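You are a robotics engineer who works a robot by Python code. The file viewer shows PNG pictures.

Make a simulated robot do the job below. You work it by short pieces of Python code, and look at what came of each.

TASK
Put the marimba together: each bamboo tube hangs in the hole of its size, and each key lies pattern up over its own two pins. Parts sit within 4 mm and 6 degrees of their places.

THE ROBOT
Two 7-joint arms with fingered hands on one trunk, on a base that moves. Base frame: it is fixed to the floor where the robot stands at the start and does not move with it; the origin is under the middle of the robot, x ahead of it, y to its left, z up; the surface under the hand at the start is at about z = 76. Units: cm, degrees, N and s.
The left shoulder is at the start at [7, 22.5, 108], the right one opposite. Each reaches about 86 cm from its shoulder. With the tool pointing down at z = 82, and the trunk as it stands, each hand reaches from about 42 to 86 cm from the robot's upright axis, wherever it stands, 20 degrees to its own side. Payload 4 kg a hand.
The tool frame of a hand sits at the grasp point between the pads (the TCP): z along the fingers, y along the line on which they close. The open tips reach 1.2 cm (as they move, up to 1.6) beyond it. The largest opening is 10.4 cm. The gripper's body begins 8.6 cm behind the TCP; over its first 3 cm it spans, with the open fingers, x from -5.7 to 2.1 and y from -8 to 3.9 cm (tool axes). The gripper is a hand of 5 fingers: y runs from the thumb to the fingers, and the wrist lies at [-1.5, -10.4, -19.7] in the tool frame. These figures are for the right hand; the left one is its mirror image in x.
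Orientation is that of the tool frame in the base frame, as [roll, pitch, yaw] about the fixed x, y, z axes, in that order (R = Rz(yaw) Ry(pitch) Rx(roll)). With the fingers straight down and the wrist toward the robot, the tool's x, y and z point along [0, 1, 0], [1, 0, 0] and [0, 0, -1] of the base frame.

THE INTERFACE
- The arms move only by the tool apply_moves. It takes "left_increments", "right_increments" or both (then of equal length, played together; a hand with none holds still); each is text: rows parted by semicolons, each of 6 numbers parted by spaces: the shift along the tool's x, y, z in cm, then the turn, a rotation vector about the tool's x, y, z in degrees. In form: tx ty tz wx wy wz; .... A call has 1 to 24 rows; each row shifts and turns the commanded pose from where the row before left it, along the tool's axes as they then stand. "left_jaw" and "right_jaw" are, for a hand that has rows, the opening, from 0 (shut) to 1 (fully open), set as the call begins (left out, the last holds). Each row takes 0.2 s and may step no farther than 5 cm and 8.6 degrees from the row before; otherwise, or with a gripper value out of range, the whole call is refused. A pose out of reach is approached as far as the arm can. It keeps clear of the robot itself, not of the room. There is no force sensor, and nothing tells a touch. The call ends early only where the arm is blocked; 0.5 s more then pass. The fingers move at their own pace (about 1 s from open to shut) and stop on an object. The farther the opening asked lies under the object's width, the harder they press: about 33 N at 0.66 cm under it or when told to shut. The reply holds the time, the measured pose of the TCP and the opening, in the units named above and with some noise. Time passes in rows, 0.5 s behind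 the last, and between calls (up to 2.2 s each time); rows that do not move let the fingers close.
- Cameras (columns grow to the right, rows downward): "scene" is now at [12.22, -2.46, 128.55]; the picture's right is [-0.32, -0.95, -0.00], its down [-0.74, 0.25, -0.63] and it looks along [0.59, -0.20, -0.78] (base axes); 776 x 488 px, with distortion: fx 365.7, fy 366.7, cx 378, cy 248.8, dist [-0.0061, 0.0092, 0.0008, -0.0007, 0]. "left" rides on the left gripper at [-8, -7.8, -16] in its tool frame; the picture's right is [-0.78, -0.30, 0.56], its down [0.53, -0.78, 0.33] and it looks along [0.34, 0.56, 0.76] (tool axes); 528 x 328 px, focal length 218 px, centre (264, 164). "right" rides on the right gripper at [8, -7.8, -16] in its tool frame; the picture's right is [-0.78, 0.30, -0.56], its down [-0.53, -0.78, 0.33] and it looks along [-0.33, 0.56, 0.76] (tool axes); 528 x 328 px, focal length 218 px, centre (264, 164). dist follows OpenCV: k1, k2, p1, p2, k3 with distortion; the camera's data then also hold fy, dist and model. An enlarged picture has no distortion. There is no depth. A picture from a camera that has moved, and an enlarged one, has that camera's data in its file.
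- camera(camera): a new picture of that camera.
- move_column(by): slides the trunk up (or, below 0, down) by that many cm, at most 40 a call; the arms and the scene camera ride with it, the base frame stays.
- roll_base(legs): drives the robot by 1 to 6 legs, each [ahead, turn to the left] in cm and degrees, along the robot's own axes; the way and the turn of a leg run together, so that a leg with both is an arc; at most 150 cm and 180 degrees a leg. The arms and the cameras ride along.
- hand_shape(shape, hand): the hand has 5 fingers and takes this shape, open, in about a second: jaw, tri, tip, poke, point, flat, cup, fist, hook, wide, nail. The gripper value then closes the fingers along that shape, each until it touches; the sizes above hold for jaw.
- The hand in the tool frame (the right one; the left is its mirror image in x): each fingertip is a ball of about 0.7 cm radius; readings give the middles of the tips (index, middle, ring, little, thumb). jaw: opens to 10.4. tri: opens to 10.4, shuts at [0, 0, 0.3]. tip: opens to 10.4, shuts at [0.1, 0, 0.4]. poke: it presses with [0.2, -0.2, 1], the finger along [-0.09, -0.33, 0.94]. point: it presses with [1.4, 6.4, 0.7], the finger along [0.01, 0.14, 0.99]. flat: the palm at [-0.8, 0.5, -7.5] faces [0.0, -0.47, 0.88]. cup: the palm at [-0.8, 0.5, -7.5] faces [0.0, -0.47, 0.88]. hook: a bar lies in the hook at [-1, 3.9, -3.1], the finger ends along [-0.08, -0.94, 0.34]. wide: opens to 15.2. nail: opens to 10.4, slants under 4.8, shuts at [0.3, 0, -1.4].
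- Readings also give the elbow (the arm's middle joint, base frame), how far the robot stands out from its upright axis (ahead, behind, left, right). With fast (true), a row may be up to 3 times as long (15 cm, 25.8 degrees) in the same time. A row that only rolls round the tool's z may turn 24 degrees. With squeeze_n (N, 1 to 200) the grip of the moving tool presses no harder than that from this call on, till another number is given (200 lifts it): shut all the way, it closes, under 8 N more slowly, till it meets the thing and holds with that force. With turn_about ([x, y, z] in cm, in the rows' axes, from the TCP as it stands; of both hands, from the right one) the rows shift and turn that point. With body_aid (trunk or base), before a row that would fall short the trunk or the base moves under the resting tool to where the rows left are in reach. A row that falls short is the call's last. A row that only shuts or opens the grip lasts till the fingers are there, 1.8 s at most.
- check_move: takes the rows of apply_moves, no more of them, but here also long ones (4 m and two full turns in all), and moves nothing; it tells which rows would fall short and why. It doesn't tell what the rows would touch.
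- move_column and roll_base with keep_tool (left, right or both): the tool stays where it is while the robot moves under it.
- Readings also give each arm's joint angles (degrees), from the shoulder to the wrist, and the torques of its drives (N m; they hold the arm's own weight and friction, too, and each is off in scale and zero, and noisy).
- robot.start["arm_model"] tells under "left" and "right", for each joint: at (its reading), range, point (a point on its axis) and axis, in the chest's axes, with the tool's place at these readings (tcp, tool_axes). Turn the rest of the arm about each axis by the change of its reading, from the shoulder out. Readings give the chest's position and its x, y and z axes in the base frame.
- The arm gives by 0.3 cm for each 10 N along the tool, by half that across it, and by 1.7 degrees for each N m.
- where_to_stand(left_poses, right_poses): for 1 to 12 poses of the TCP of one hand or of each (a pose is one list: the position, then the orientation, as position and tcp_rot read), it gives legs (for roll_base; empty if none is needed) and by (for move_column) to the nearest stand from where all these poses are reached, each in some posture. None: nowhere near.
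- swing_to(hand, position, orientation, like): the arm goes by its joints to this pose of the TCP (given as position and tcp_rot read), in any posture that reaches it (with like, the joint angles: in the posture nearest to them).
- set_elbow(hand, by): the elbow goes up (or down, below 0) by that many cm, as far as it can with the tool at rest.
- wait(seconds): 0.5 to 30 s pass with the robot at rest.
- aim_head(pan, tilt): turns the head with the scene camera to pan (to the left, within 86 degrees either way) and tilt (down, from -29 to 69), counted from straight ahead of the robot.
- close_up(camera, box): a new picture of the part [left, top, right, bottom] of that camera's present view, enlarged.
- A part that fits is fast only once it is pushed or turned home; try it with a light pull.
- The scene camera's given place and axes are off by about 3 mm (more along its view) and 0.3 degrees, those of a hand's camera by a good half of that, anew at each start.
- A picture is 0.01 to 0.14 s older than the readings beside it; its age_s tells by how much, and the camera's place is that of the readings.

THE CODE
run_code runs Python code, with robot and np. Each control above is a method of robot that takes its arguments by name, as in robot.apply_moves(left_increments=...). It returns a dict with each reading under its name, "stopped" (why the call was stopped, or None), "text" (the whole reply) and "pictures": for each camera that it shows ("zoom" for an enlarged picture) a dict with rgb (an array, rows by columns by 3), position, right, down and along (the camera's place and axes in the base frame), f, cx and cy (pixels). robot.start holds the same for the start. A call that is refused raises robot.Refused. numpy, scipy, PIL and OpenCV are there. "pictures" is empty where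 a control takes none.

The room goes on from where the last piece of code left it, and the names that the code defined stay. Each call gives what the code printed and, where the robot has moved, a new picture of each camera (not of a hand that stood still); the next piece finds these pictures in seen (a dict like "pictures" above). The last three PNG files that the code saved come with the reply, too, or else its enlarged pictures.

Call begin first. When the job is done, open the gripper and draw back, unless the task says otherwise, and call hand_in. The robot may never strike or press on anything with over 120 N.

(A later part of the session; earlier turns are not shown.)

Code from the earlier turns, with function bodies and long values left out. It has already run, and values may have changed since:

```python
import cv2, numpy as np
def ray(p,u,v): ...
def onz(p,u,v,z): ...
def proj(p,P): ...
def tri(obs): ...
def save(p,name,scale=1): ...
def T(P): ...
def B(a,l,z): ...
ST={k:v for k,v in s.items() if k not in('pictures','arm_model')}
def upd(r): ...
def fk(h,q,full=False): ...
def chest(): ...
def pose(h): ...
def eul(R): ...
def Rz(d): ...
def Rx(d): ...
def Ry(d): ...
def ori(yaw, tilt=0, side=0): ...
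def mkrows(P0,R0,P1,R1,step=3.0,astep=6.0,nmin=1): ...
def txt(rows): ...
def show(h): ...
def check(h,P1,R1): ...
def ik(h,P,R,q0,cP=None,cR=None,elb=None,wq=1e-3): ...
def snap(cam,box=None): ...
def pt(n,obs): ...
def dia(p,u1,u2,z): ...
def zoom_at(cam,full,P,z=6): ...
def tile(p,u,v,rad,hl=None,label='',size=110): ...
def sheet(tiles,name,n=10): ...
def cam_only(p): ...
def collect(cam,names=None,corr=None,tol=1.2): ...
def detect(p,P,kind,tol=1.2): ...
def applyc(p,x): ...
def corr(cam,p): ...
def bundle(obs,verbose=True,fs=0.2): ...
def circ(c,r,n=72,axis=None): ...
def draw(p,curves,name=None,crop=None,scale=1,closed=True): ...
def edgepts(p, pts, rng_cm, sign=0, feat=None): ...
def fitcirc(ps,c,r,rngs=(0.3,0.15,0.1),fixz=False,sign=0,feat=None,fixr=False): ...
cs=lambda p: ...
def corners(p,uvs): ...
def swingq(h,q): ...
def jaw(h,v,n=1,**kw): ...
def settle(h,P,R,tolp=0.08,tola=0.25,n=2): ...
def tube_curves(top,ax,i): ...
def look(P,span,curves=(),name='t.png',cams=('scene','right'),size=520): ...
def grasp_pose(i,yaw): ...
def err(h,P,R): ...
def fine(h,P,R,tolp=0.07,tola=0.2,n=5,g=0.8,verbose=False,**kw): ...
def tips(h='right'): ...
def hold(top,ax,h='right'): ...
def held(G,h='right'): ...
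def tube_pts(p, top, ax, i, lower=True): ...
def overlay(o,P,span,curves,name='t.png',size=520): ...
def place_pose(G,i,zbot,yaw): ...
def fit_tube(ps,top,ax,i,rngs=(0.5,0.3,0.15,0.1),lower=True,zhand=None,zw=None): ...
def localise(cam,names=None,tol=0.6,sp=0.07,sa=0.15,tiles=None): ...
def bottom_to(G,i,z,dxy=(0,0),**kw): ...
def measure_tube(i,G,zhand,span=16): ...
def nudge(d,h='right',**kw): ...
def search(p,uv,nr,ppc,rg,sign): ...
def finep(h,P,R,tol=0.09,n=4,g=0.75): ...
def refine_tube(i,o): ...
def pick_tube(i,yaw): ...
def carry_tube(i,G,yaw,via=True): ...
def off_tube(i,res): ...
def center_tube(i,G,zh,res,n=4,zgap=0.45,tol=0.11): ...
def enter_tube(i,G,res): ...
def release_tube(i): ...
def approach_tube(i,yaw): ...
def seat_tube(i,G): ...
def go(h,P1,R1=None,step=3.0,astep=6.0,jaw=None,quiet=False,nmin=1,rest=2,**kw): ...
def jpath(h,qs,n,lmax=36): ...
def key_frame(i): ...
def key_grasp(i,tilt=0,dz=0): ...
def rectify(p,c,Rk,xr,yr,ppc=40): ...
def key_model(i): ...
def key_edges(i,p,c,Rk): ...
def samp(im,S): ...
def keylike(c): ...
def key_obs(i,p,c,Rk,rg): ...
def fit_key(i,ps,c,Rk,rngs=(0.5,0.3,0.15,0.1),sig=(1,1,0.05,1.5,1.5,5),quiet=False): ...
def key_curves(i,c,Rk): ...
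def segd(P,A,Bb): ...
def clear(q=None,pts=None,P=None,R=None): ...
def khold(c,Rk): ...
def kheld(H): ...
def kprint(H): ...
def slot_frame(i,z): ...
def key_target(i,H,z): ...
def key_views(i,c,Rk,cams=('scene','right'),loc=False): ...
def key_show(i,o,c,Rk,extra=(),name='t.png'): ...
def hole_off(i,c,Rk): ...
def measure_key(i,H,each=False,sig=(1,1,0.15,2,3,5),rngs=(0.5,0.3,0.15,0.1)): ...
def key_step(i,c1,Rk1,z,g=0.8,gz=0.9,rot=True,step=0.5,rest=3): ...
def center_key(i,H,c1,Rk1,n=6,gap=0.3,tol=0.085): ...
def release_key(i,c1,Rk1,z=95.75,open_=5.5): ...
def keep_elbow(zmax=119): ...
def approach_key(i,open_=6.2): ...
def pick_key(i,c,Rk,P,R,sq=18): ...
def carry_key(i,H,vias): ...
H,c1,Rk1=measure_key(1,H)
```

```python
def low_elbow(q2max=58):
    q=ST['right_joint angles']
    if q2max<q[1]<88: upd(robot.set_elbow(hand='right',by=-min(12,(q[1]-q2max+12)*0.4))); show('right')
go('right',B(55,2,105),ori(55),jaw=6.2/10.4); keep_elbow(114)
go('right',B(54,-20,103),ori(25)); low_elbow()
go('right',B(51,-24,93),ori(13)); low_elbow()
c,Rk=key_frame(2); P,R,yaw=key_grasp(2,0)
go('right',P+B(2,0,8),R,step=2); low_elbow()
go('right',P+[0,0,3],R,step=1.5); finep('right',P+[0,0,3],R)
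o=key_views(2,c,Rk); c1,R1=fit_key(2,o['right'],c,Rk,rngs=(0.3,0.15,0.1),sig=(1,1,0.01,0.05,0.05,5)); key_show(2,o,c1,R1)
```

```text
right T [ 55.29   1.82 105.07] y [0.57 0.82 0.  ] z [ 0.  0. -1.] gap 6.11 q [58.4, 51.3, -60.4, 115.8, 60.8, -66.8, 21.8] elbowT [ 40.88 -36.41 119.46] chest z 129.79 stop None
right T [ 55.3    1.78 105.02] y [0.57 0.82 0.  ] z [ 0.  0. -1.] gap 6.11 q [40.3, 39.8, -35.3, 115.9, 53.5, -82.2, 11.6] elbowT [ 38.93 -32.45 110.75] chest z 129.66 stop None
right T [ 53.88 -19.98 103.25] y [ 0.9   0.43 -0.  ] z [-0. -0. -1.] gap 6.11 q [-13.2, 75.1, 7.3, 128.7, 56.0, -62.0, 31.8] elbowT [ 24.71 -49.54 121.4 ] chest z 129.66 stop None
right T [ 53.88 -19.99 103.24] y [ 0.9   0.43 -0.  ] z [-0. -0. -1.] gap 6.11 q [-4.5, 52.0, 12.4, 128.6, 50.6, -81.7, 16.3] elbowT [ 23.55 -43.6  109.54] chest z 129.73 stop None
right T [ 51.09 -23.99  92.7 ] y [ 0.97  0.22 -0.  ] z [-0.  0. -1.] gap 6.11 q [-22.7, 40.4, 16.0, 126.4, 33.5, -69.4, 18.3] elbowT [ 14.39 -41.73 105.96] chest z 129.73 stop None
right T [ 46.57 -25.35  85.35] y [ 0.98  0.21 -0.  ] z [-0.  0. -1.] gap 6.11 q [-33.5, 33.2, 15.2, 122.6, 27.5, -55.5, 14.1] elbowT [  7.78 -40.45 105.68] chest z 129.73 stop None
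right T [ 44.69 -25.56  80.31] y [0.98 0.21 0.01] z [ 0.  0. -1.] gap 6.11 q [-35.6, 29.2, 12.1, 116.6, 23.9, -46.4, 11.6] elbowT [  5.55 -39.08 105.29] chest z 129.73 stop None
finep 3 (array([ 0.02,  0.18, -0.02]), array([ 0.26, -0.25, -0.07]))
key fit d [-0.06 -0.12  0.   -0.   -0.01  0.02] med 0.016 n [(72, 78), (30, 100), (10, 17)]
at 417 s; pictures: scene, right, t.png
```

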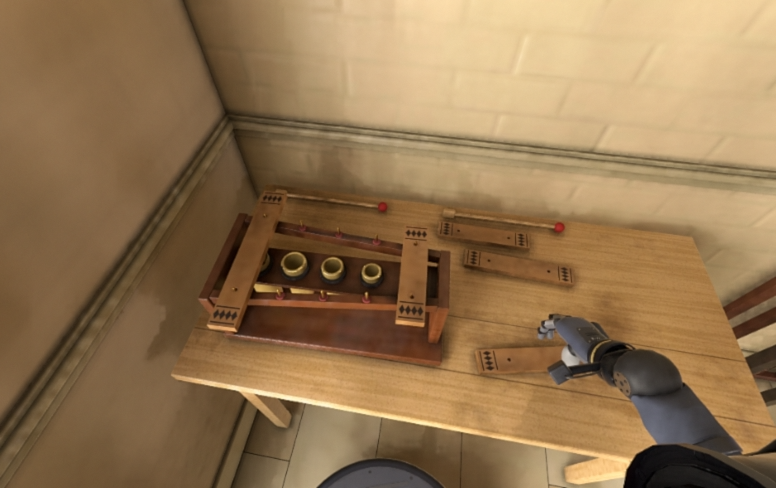

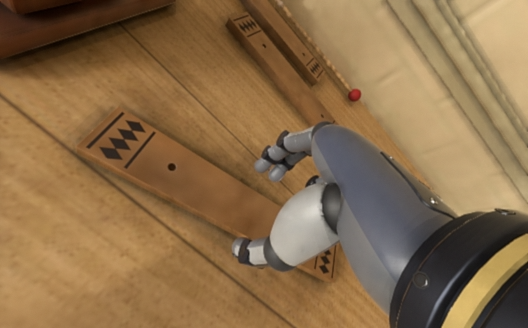

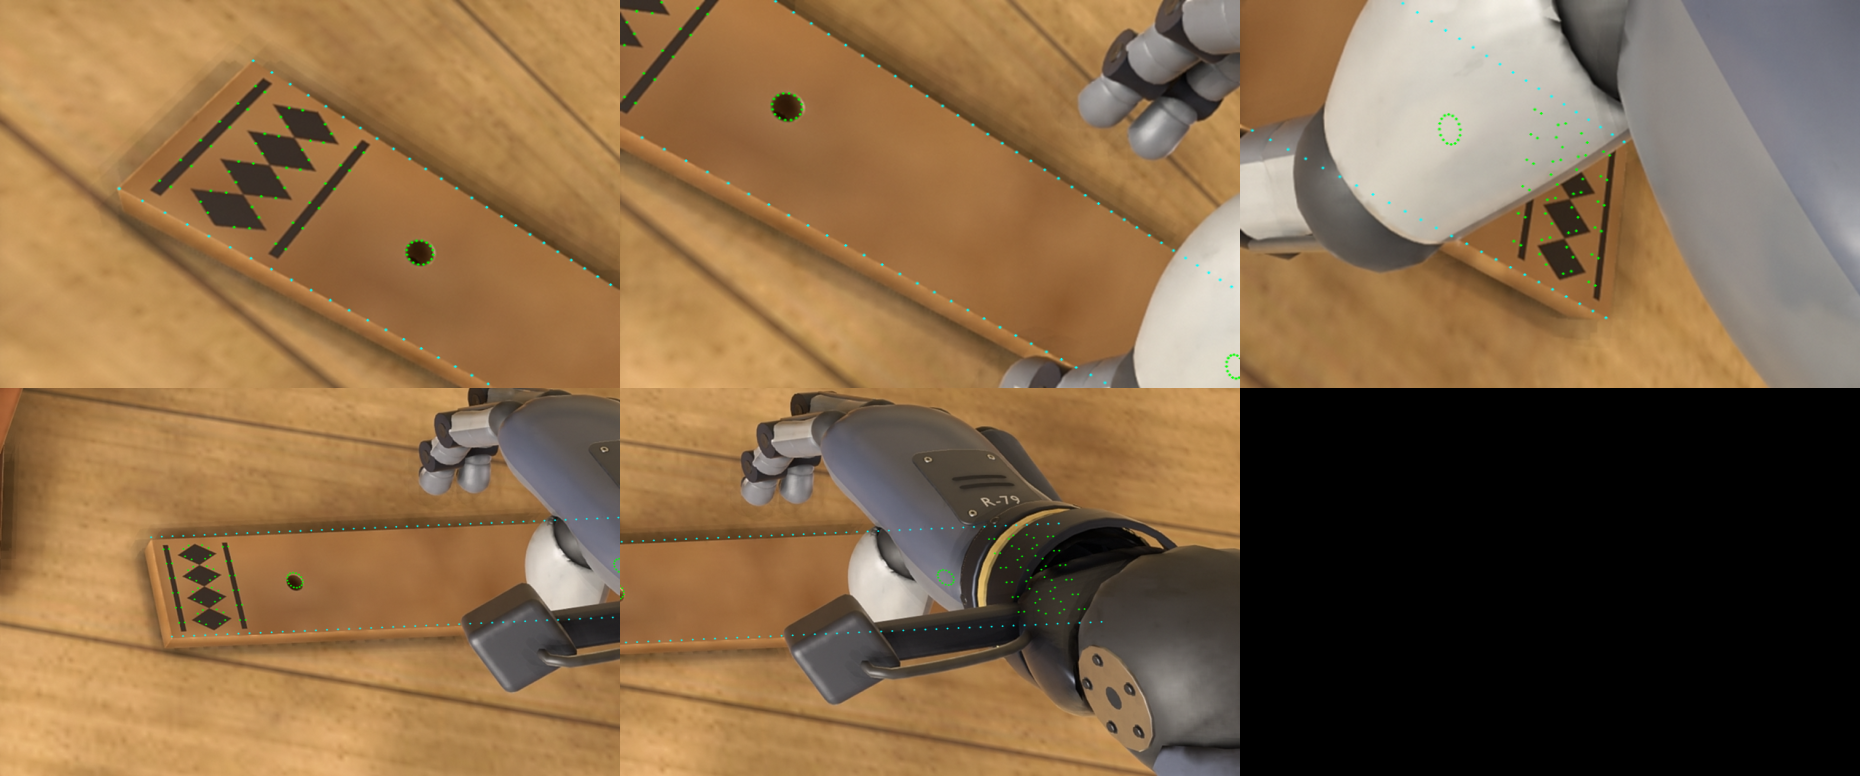

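```python
H=pick_key(2,c,Rk,P,R)
if 3.4<ST['right_finger_gap']<4.6 and carry_key(2,H,[((50,-26,92),12),((59,-24,104),12),((57,0,104.5),45)]):
    H,c1,Rk1=measure_key(2,H,each=True,rngs=(0.7,0.5,0.3,0.15,0.1))
    H,c1,Rk1=center_key(2,H,c1,Rk1)
```

```text
finep 3 (array([0.  , 0.09, 0.05]), array([-0.43,  0.11, -0.07]))
[[ 48.08 -23.71  76.9 ]
 [ 48.58 -25.36  76.86]
 [ 40.83 -26.22  77.02]]
3.86 [[0.85, 2.71, 0.44], [-0.79, 2.73, 0.4], [-2.51, -0.74, -6.35], [-3.65, -0.53, -6.92], [0.08, -2.81, 0.23]]
in hand pos [-0.07 -0.03 -0.2 ] rot [-0.1  -0.4   0.17] gap 3.86
right T [ 44.75 -25.46  80.22] y [ 0.98  0.21 -0.  ] z [-0.   -0.01 -1.  ] gap 3.81 q [-34.9, 29.1, 11.7, 116.4, 23.2, -47.4, 11.7] elbowT [  5.86 -38.99 104.95] chest z 129.73 stop None
key fit d [ 0.11 -0.03  0.04 -0.73 -0.04  0.83] med 0.006 n [(72, 75), (24, 73), (21, 25)]
in hand pos [ 0.03  0.   -0.24] rot [-0.83 -0.44  1.  ] gap 3.81
right T [ 49.8  -25.74  92.1 ] y [0.98 0.21 0.  ] z [-0.  0. -1.] gap 3.77 q [-28.0, 40.1, 19.6, 126.6, 34.5, -66.1, 17.5] elbowT [ 12.48 -42.5  107.29] chest z 129.73 stop None
right T [ 59.26 -24.16 103.71] y [0.98 0.21 0.01] z [ 0.  0. -1.] gap 3.76 q [2.0, 53.6, 10.2, 119.3, 46.0, -82.2, 22.9] elbowT [ 25.72 -43.35 110.58] chest z 129.73 stop None
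right T [ 56.5   -0.08 104.86] y [ 0.71  0.71 -0.  ] z [-0. -0. -1.] gap 3.76 q [34.1, 34.7, -26.1, 116.7, 44.3, -89.3, 14.2] elbowT [ 36.78 -31.15 107.96] chest z 129.79 stop None
every row is in reach
right T [ 48.5   25.45 103.51] y [-0.03  1.   -0.01] z [ 0.01 -0.01 -1.  ] gap 3.76 q [53.1, 4.8, -49.9, 86.7, 55.4, -81.1, -15.2] elbowT [ 41.5  -11.59 110.76] chest z 129.74 stop None
right T [48.63 25.52 99.4 ] y [-0.02  1.   -0.01] z [ 0.01 -0.01 -1.  ] gap 3.76 q [49.7, 5.4, -51.3, 84.7, 53.5, -76.7, -17.3] elbowT [ 40.49 -12.41 109.25] chest z 129.54 stop None
scene ['F3', 'F4'] corr [ 0.   -0.   -0.   -0.    0.   -0.03] rms before/after 0.008 0.002
right ['B3', 'F3'] corr [-0.06 -0.04 -0.    0.04 -0.08  0.08] rms before/after 0.088 0.001
key fit d [ 0.    0.12  0.1  -0.05  0.16 -0.64] med 0.007 n [(54, 74), (28, 84), (23, 25)]
 right only [0.11 0.03 2.04] [ 0.12 -0.19  2.07]
key fit d [-0.01  0.01  0.02  0.04 -0.13  0.07] med 0.007 n [(72, 116), (0, 42), (54, 74), (28, 83), (23, 25)]
key fit d [ 0.   -0.   -0.   -0.   -0.02  0.04] med 0.009 n [(72, 115), (0, 42)]
 scene only [0.12 0.   2.07] [ 0.13 -0.19  2.07]
in hand pos [ 0.03 -0.13 -0.36] rot [-0.84 -0.42  0.43] gap 3.76
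hole - pin tip: front [0.12 0.01 2.07] back [ 0.13 -0.19  2.07] roll -0.0
scene ['F3', 'F4'] corr [ 0.   -0.   -0.01  0.   -0.01 -0.04] rms before/after 0.005 0.004
right ['B3', 'F3'] corr [ 0.01 -0.02  0.02  0.01  0.04  0.04] rms before/after 0.034 0.001
key fit d [-0.01  0.01  0.02  0.13 -0.18  0.08] med 0.010 n [(72, 115), (0, 41), (48, 74), (28, 84), (23, 25)]
in hand pos [ 0.08 -0.12 -0.33] rot [-0.54 -0.33  0.47] gap 3.76
hole - pin tip: front [0.06 0.14 0.56] back [0.06 0.08 0.56] roll 0.1
scene ['F3', 'F4'] corr [ 0.   -0.   -0.01  0.   -0.01 -0.05] rms before/after 0.007 0.004
right ['B3', 'F3'] corr [-0.04 -0.04  0.07  0.1  -0.04  0.1 ] rms before/after 0.102 0.002
key fit d [-0.    0.01  0.01  0.03 -0.06  0.04] med 0.010 n [(72, 113), (0, 41), (44, 73), (29, 84), (23, 25)]
in hand pos [ 0.04 -0.07 -0.35] rot [-0.8  -0.33  0.44] gap 3.76
hole - pin tip: front [ 0.09 -0.03  0.31] back [ 0.09 -0.1   0.31] roll -0.2
scene ['F3', 'F4'] corr [ 0.    0.   -0.   -0.    0.   -0.02] rms before/after 0.007 0.002
right ['B3', 'F3'] corr [ 0.01 -0.1  -0.01  0.05  0.05  0.04] rms before/after 0.089 0.003
key fit d [-0.    0.    0.01  0.05 -0.05  0.03] med 0.009 n [(72, 115), (0, 38), (48, 73), (28, 85), (23, 25)]
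in hand pos [ 0.09 -0.15 -0.3 ] rot [-0.84 -0.33  0.43] gap 3.76
hole - pin tip: front [-0.03 -0.03  0.29] back [-0.03 -0.1   0.29] roll -0.2
scene ['F3', 'F4'] corr [ 0.   -0.   -0.01  0.    0.   -0.04] rms before/after 0.008 0.004
right ['B3', 'F3'] corr [-0.01 -0.09  0.01  0.08  0.01  0.05] rms before/after 0.097 0.002
key fit d [ 0.    0.    0.    0.01 -0.03  0.04] med 0.010 n [(72, 116), (0, 40), (47, 63), (28, 85), (23, 25)]
in hand pos [ 0.05 -0.14 -0.3 ] rot [-0.9  -0.44  0.43] gap 3.76
hole - pin tip: front [-0.03  0.08  0.35] back [-0.03  0.02  0.34] roll -0.2
scene ['F3', 'F4'] corr [ 0.   -0.   -0.01  0.   -0.   -0.04] rms before/after 0.008 0.004
right ['B3', 'F3'] corr [-0.01 -0.1   0.    0.09  0.    0.03] rms before/after 0.104 0.002
key fit d [-0.01  0.    0.02  0.14 -0.13  0.06] med 0.010 n [(72, 112), (0, 42), (47, 68), (30, 85), (23, 25)]
in hand pos [-0.01  0.01 -0.32] rot [-0.86 -0.2   0.54] gap 3.76
hole - pin tip: front [-0.02  0.1   0.27] back [-0.02  0.03  0.27] roll -0.2
scene ['F3', 'F4'] corr [ 0.    0.   -0.   -0.    0.   -0.02] rms before/after 0.007 0.001
right ['B3', 'F3'] corr [ 0.01 -0.07 -0.05  0.    0.04  0.03] rms before/after 0.036 0.004
key fit d [-0.    0.01  0.   -0.05 -0.03  0.04] med 0.010 n [(72, 118), (0, 39), (44, 73), (27, 84), (23, 25)]
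in hand pos [ 0.09 -0.09 -0.3 ] rot [-1.   -0.29  0.53] gap 3.76
hole - pin tip: front [-0.1   0.02  0.27] back [-0.09 -0.05  0.25] roll -0.3
at 444 s; pictures: scene, right, t.png
```

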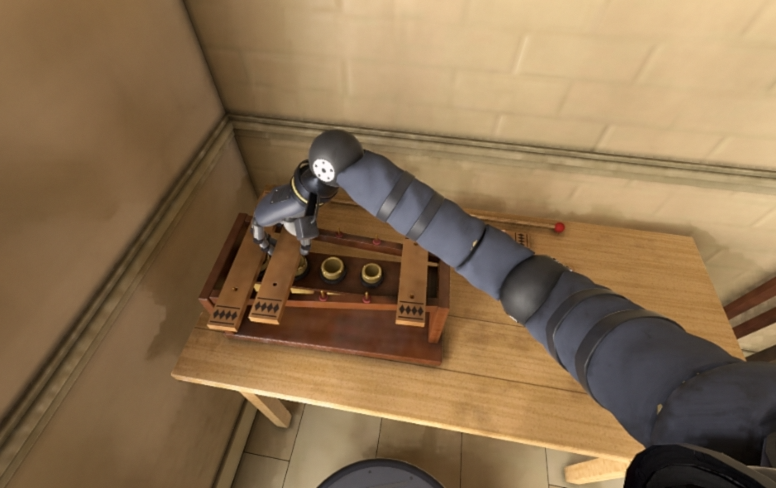

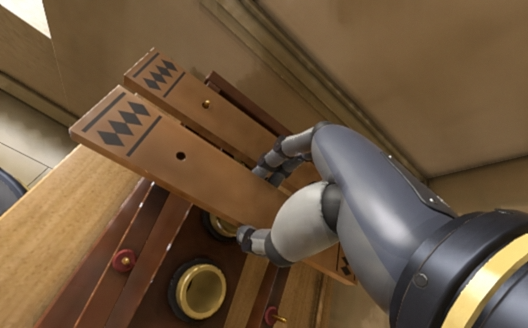

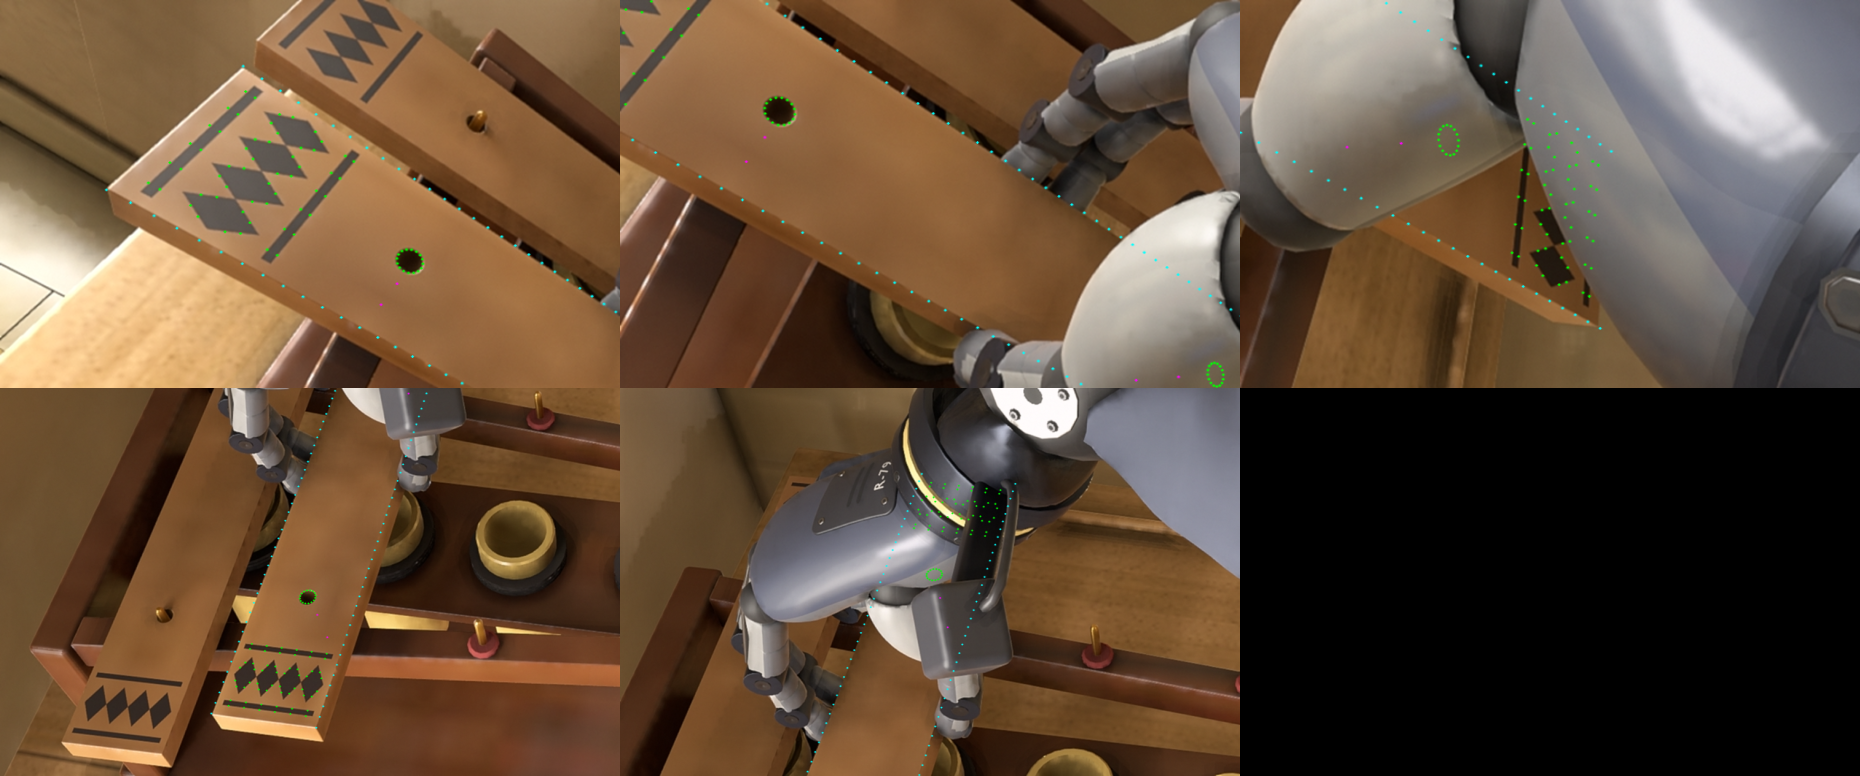

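```python
key_step(2,c1,Rk1,97.69-0.7,g=0.7,gz=1,rot=False,step=0.3)
H,c1,Rk1=measure_key(2,H)
```

```text
scene ['F3', 'F4'] corr [ 0.   -0.   -0.01  0.   -0.   -0.04] rms before/after 0.007 0.004
right ['F3'] corr [-0.08 -0.06 -0.01  0.05 -0.08  0.07] rms before/after 0.100 0.002
key fit d [-0.    0.01  0.01  0.02 -0.08  0.06] med 0.014 n [(72, 110), (0, 40), (45, 74), (29, 85), (23, 25)]
in hand pos [ 0.14 -0.09 -0.39] rot [-0.83 -0.27  0.58] gap 3.76
hole - pin tip: front [ 0.13  0.08 -0.58] back [ 0.13  0.03 -0.59] roll -0.1
at 445 s; pictures: scene, right, t.png
```

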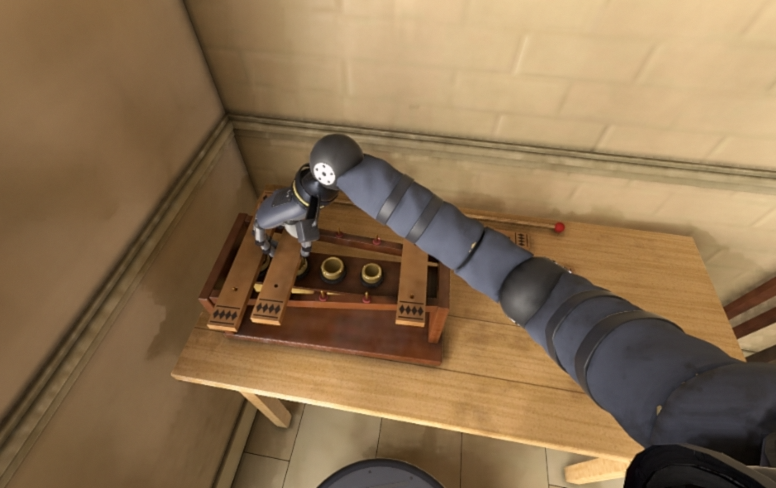

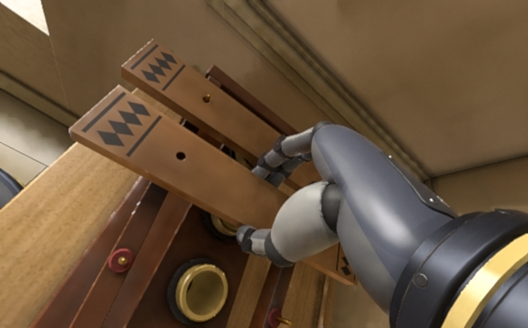

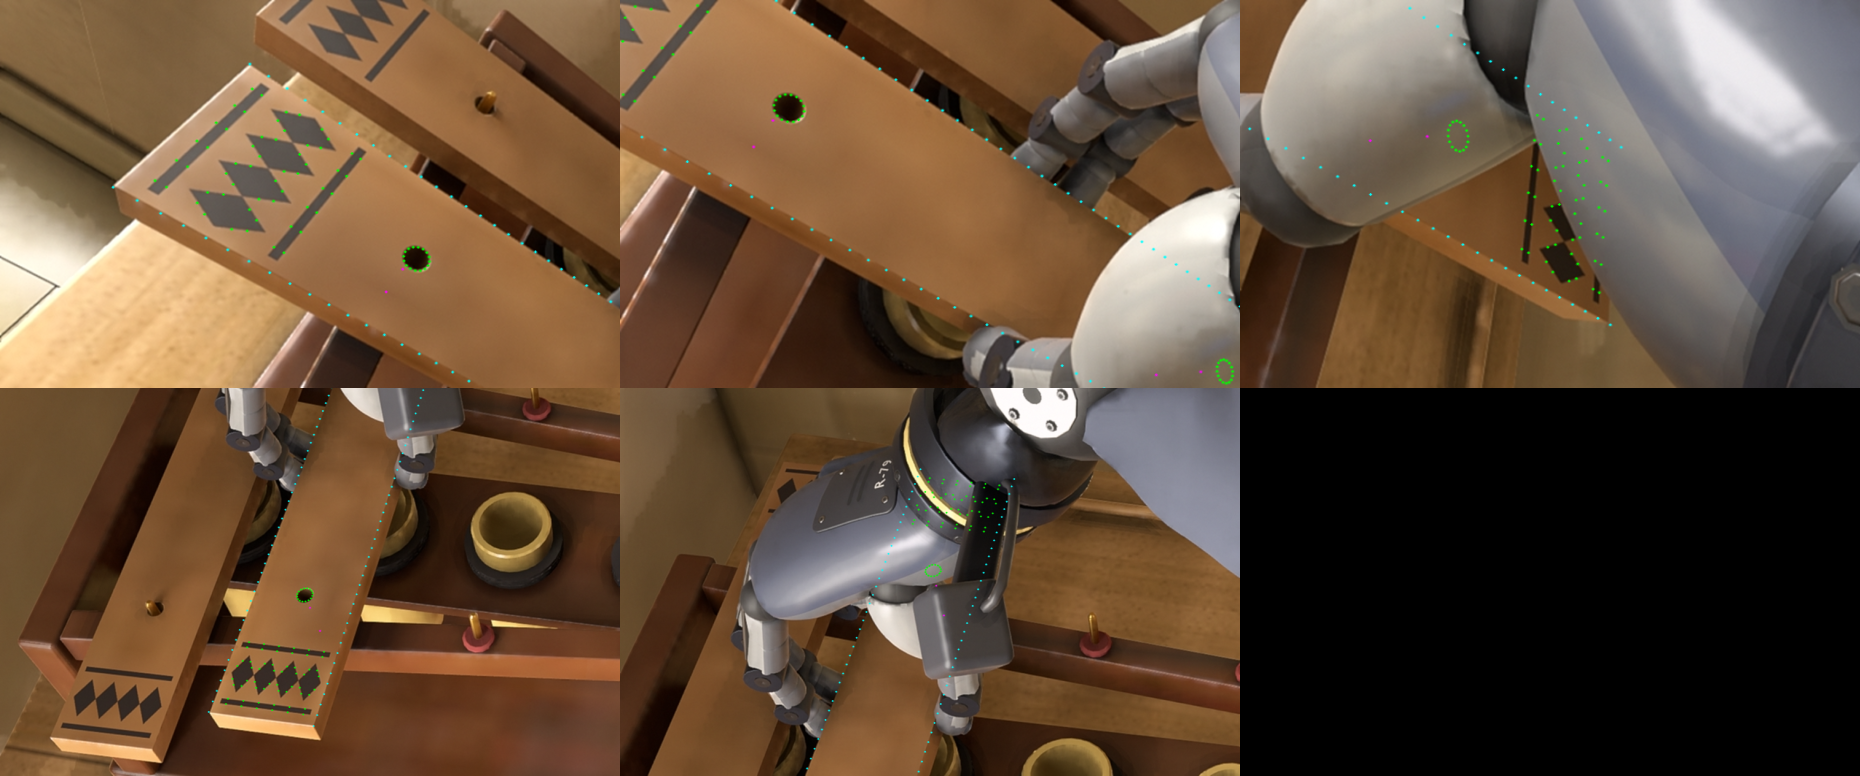

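```python
release_key(2,c1,Rk1,z=95.8,open_=5.3)
```

```text
before release [-0.01 -0.05 -1.83] [-0.01 -0.1  -1.84]
5.31
right T [ 48.29  25.53 104.78] y [-0.03  1.   -0.01] z [ 0.01 -0.01 -1.  ] gap 5.31 q [54.1, 4.5, -49.3, 87.6, 55.7, -82.6, -14.0] elbowT [ 41.5  -11.49 111.61] chest z 129.53 stop None
scene ['F3', 'F4'] corr [ 0.   -0.   -0.01 -0.01 -0.   -0.02] rms before/after 0.008 0.003
right ['B3', 'F3'] corr [ 0.04 -0.04 -0.02 -0.01  0.15  0.04] rms before/after 0.078 0.004
key fit d [ 0.02  0.08  0.04 -0.8  -0.02 -0.5 ] med 0.010 n [(68, 126), (32, 115), (67, 70), (23, 105), (8, 38)]
final [-0.02  0.   -2.1 ] [-0.02 -0.13 -2.1 ]
at 451 s; pictures: scene, right, t.png
```

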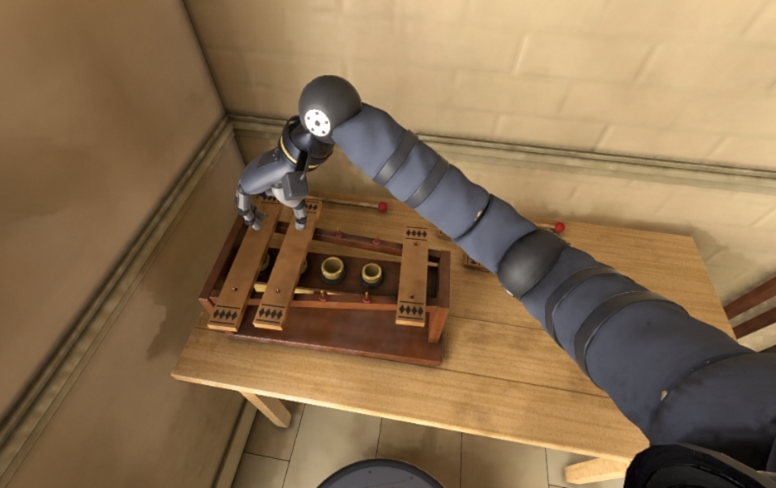

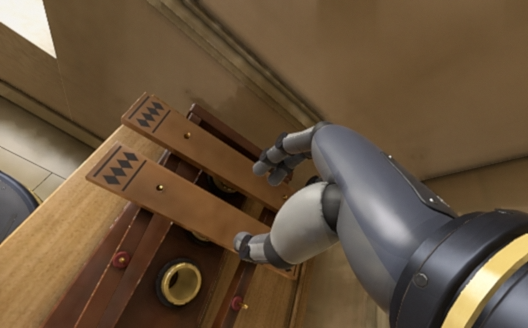

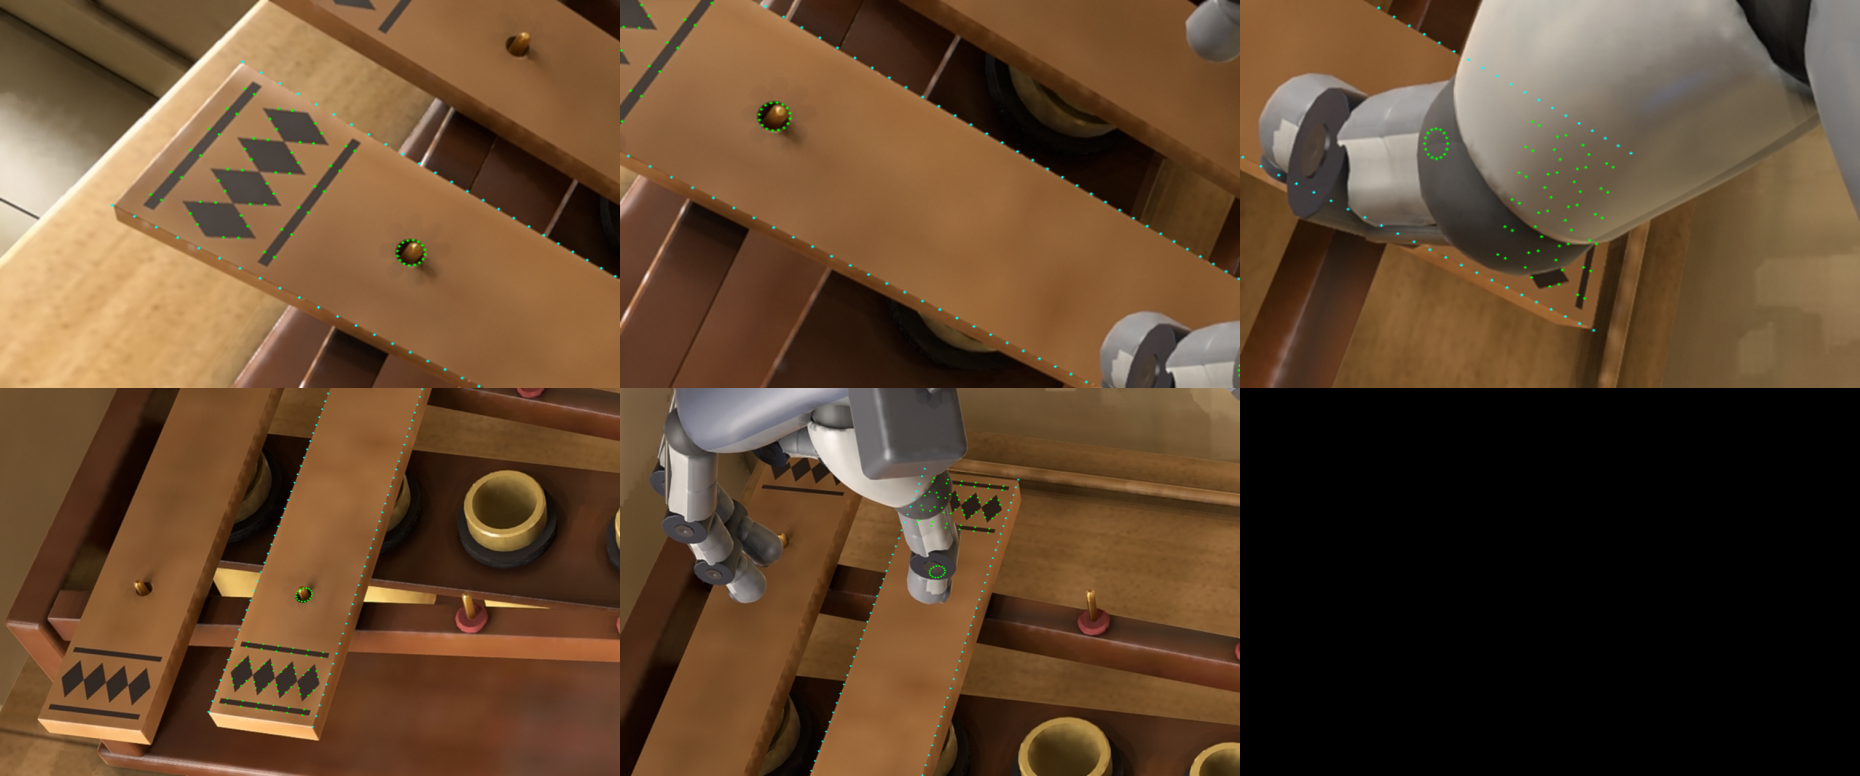

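```python
go('right',B(56,0,105),ori(55),jaw=6.0/10.4); low_elbow()
go('right',B(63,-20,103),ori(10)); low_elbow()
c,Rk=key_frame(3); P,R,yaw=key_grasp(3,0)
go('right',P+[0,0,12],R,step=2); low_elbow()
F=snap('right'); PM=corr('right',zoom_at('right',F,B(79,-12,77),z=2.2)); F=snap('scene'); PS=corr('scene',zoom_at('scene',F,B(78,-12,77),z=5))
grid=[np.array([B(a_,l,76.5) for l in np.arange(-20,-5,1)]) for a_ in (78,79,80,81)]
sheet([cv2.resize(draw(p,grid),(776,487)) for p in (PM,PS)],'m.png',2)
go('right',P+[0,0,3],R,step=1.5); finep('right',P+[0,0,3],R)
o=key_views(3,c,Rk); c1,R1=fit_key(3,o['right'],c,Rk,rngs=(0.3,0.15,0.1),sig=(1,1,0.01,0.05,0.05,5)); key_show(3,o,c1,R1)
```

```text
right T [ 56.21   0.26 105.44] y [ 0.57  0.82 -0.  ] z [ 0. -0. -1.] gap 6.0 q [37.5, 38.8, -29.1, 114.9, 54.1, -84.9, 6.5] elbowT [ 37.81 -32.41 109.87] chest z 129.54 stop None
right T [ 63.08 -20.33 102.9 ] y [ 0.99  0.17 -0.  ] z [-0. -0. -1.] gap 6.0 q [17.6, 55.8, -9.4, 112.5, 43.0, -79.6, 31.3] elbowT [ 30.35 -42.31 112.52] chest z 129.54 stop None
right T [ 66.23 -21.05  89.17] y [ 1.   -0.05 -0.  ] z [-0.  0. -1.] gap 6.0 q [13.7, 43.7, -16.0, 96.3, 22.8, -67.5, 40.0] elbowT [ 29.06 -37.77 106.5 ] chest z 129.54 stop None
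right T [ 66.17 -21.02  80.08] y [ 1.   -0.05 -0.  ] z [-0. -0. -1.] gap 6.0 q [11.9, 37.6, -18.8, 83.1, 16.8, -54.2, 39.4] elbowT [ 27.9  -35.31 103.98] chest z 129.54 stop None
finep 3 (array([ 0.05, -0.05,  0.13]), array([-0.1 ,  0.01, -0.16]))
key fit d [ 0.17 -0.08 -0.   -0.   -0.01  0.05] med 0.007 n [(72, 83), (36, 92), (21, 12)]
at 462 s; pictures: scene, right, m.png, t.png
```

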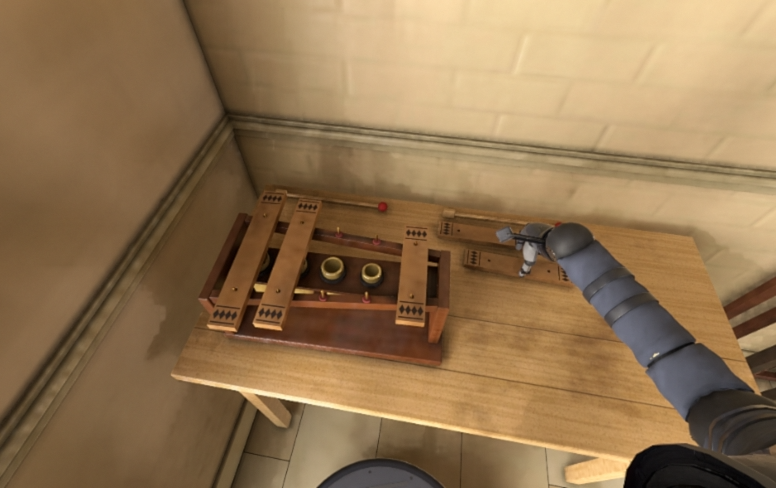

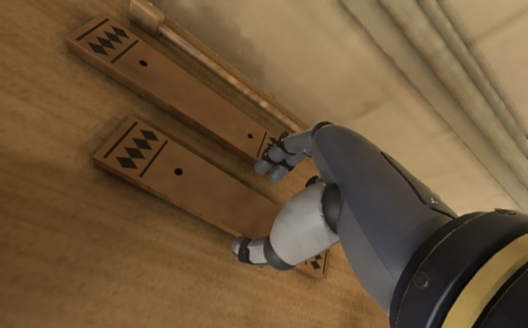

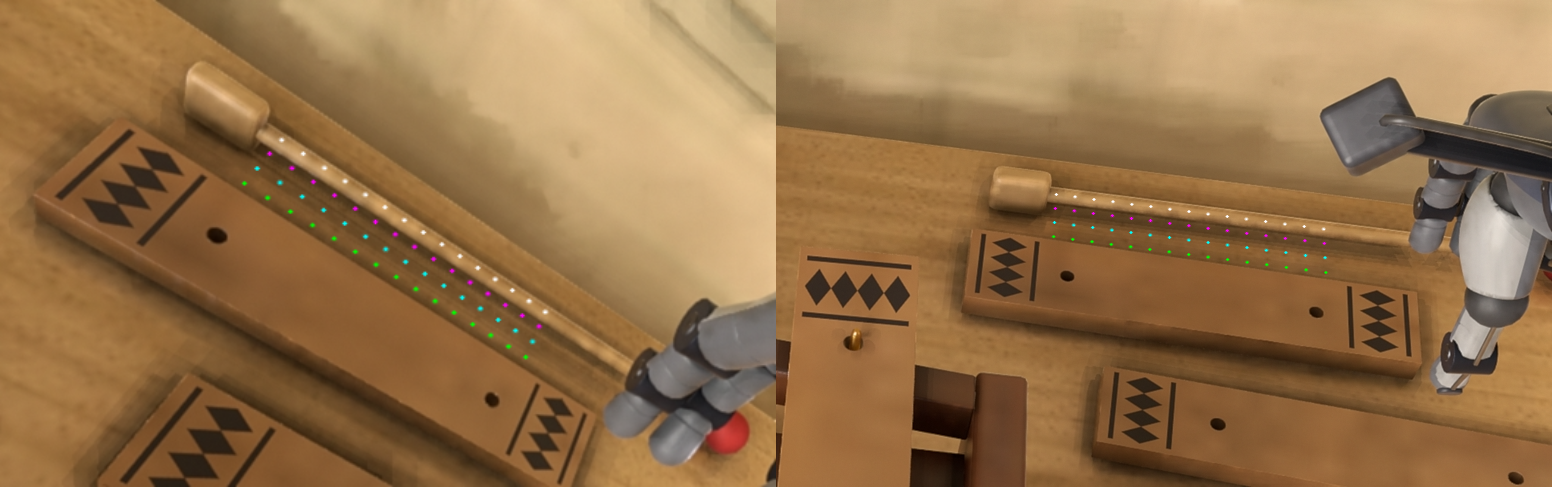

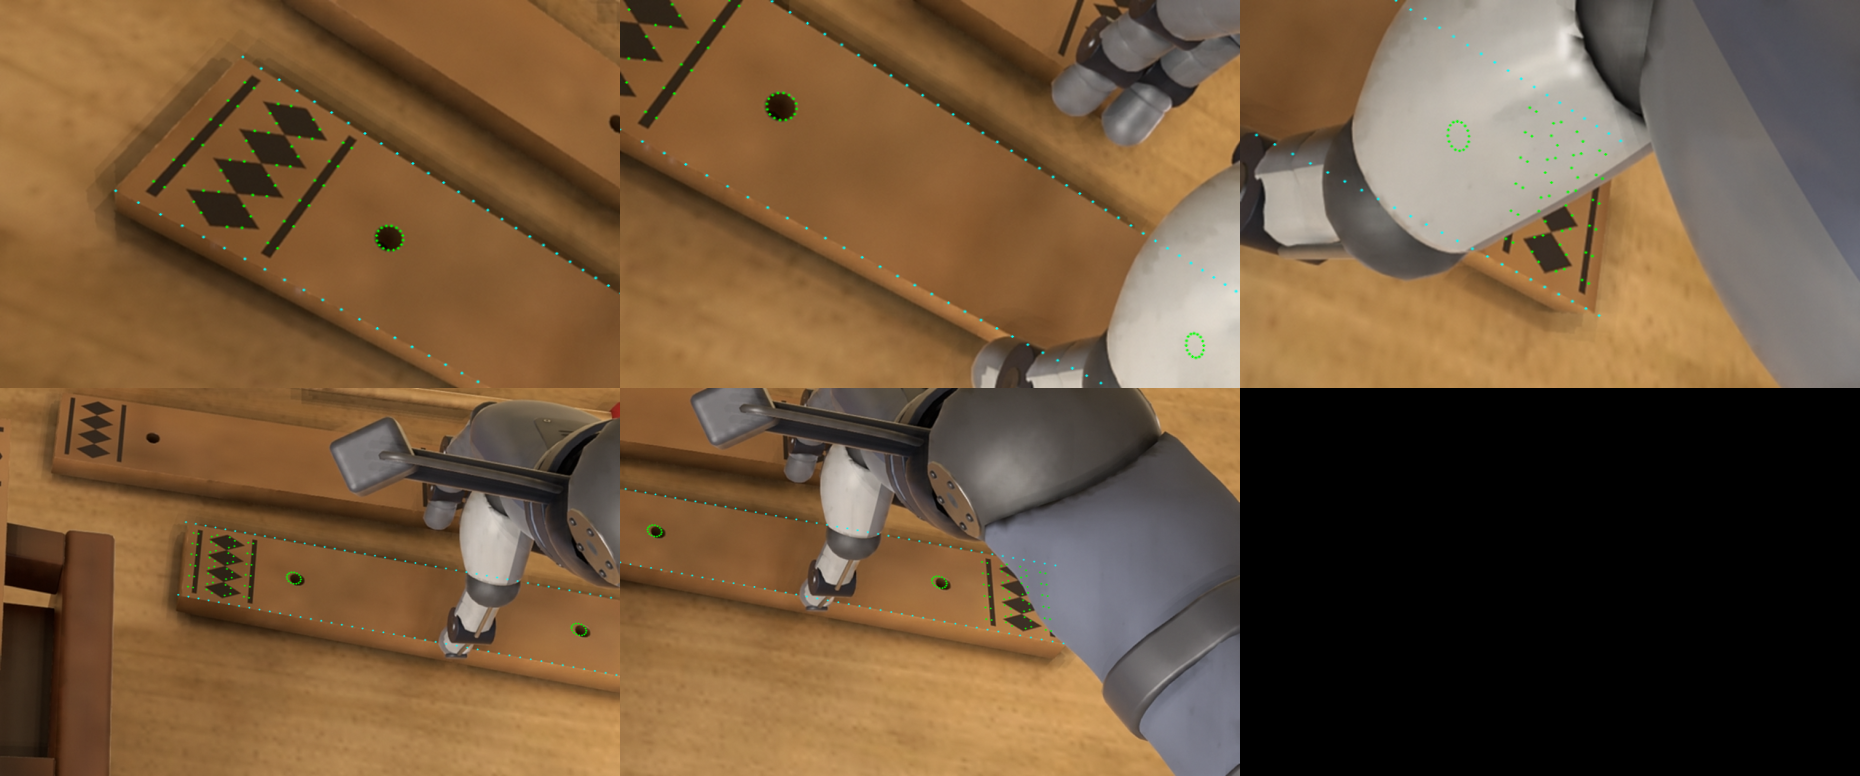

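```python
H=pick_key(3,c,Rk,P,R)
if 3.4<ST['right_finger_gap']<4.6 and carry_key(3,H,[((65,-22,92),-2),((63,-21,104),3),((57,0,104.5),45)]):
    H,c1,Rk1=measure_key(3,H,each=True,rngs=(0.7,0.5,0.3,0.15,0.1))
    H,c1,Rk1=center_key(3,H,c1,Rk1,tol=0.1)
```

```text
finep 3 (array([-0.1 ,  0.06, -0.07]), array([-0.  , -0.  ,  0.44]))
[[ 69.92 -20.37  76.64]
 [ 69.82 -22.05  76.72]
 [ 62.48 -20.86  76.92]]
3.91 [[0.91, 2.64, 0.38], [-0.93, 2.63, 0.39], [-2.51, -0.52, -6.38], [-3.56, -0.76, -6.91], [0.04, -2.81, 0.36]]
in hand pos [-0.04  0.09 -0.37] rot [ 0.   -0.1  -0.44] gap 3.91
right T [ 66.1  -20.96  80.22] y [ 1.   -0.04  0.  ] z [-0. -0. -1.] gap 3.88 q [11.6, 37.7, -18.5, 83.7, 17.1, -54.3, 38.7] elbowT [ 27.78 -35.38 104.15] chest z 129.54 stop None
key fit d [ 0.03  0.   -0.09 -0.   -1.56  0.5 ] med 0.006 n [(72, 80), (36, 75), (31, 20)]
in hand pos [-0.01  0.09 -0.28] rot [-0.01 -1.66  0.06] gap 3.88
right T [ 64.93 -22.31  91.94] y [ 1.   -0.03  0.  ] z [ 0. -0. -1.] gap 3.82 q [11.3, 47.6, -12.9, 101.8, 26.5, -69.9, 39.5] elbowT [ 28.16 -40.08 107.54] chest z 129.61 stop None
right T [ 63.16 -20.72 104.15] y [1.   0.04 0.  ] z [ 0.  0. -1.] gap 3.79 q [19.6, 54.4, -9.2, 113.9, 38.8, -85.2, 38.0] elbowT [ 31.17 -41.68 111.77] chest z 129.63 stop None
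right T [ 56.7   -0.02 104.33] y [0.7  0.71 0.  ] z [ 0.  0. -1.] gap 3.79 q [35.6, 38.1, -29.9, 116.3, 46.2, -85.4, 16.3] elbowT [ 37.22 -32.26 108.99] chest z 129.63 stop None
every row is in reach
right T [ 48.86  17.78 103.79] y [-0.03  1.   -0.  ] z [ 0.03 -0.   -1.  ] gap 3.82 q [49.0, 16.7, -46.8, 100.4, 59.5, -83.0, -15.6] elbowT [ 41.25 -18.77 109.71] chest z 129.52 stop None
right T [48.7  18.03 99.32] y [-0.04  1.   -0.  ] z [ 0.02 -0.   -1.  ] gap 3.82 q [45.1, 17.0, -48.6, 97.7, 57.8, -78.4, -19.1] elbowT [ 39.99 -19.34 107.82] chest z 129.52 stop None
scene ['F4'] corr [ 0.  0. -0. -0.  0. -0.] rms before/after 0.003 0.000
right ['B4', 'F4'] corr [ 0.01 -0.02  0.02 -0.01  0.06  0.08] rms before/after 0.033 0.003
key fit d [ 0.15  0.19  0.05 -0.26  1.59 -0.61] med 0.007 n [(59, 81), (35, 76), (31, 21)]
 right only [-0.17 -0.12  1.81] [-0.17 -0.2   2.11]
key fit d [-0.01  0.01  0.02  0.35 -0.21  0.07] med 0.009 n [(72, 110), (0, 40), (59, 81), (35, 77), (31, 21)]
key fit d [-0.01  0.    0.    0.   -0.03 -0.04] med 0.011 n [(72, 110), (0, 41)]
 scene only [-0.15 -0.14  1.86] [-0.15 -0.21  2.1 ]
in hand pos [ 0.13 -0.1  -0.35] rot [ 0.09 -0.28 -0.47] gap 3.82
hole - pin tip: front [-0.16 -0.14  1.85] back [-0.16 -0.2   2.11] roll 0.3
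scene ['F4'] corr [ 0.   -0.    0.    0.    0.01 -0.  ] rms before/after 0.005 0.000
right ['B4', 'F4'] corr [-0.   -0.05  0.03  0.04  0.03  0.1 ] rms before/after 0.071 0.002
key fit d [-0.    0.02  0.03  0.13 -0.17  0.08] med 0.010 n [(72, 108), (0, 40), (60, 73), (39, 79), (31, 21)]
in hand pos [ 0.1  -0.1  -0.37] rot [-0.09 -0.35 -0.51] gap 3.82
hole - pin tip: front [0.   0.14 0.52] back [0.01 0.07 0.61] roll -0.4
scene ['F4'] corr [ 0.   -0.    0.    0.    0.01 -0.  ] rms before/after 0.009 0.000
right ['B4', 'F4'] corr [ 0.02  0.03  0.03 -0.04  0.04  0.02] rms before/after 0.034 0.002
key fit d [ 0.01  0.02  0.02  0.06 -0.07  0.06] med 0.012 n [(72, 109), (0, 36), (60, 78), (34, 74), (32, 21)]
in hand pos [ 0.21 -0.17 -0.31] rot [-0.26 -0.34 -0.52] gap 3.82
hole - pin tip: front [0.03 0.1  0.26] back [0.03 0.03 0.35] roll -0.6
scene ['F4'] corr [ 0.   -0.    0.    0.    0.01 -0.  ] rms before/after 0.008 0.000
right ['B4', 'F4'] corr [-0.01 -0.02  0.06  0.05 -0.01  0.08] rms before/after 0.058 0.002
key fit d [ 0.    0.02  0.03  0.2  -0.17  0.08] med 0.010 n [(72, 106), (0, 40), (59, 74), (39, 80), (32, 21)]
in hand pos [-0.03 -0.13 -0.53] rot [-0.36 -0.27 -0.56] gap 3.82
hole - pin tip: front [0.09 0.02 0.29] back [ 0.09 -0.06  0.4 ] roll -0.7
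scene ['F4'] corr [ 0. -0.  0.  0.  0. -0.] rms before/after 0.003 0.000
right ['B4', 'F4'] corr [-0.02 -0.04  0.02  0.04  0.    0.09] rms before/after 0.060 0.002
key fit d [ 0.01  0.01  0.01 -0.01 -0.05  0.05] med 0.010 n [(72, 110), (0, 36), (59, 77), (38, 79), (30, 21)]
in hand pos [ 0.03 -0.3  -0.38] rot [-0.31 -0.33 -0.21] gap 3.82
hole - pin tip: front [ 0.02 -0.02  0.22] back [ 0.01 -0.02  0.32] roll -0.6
at 487 s; pictures: scene, right, t.png
```

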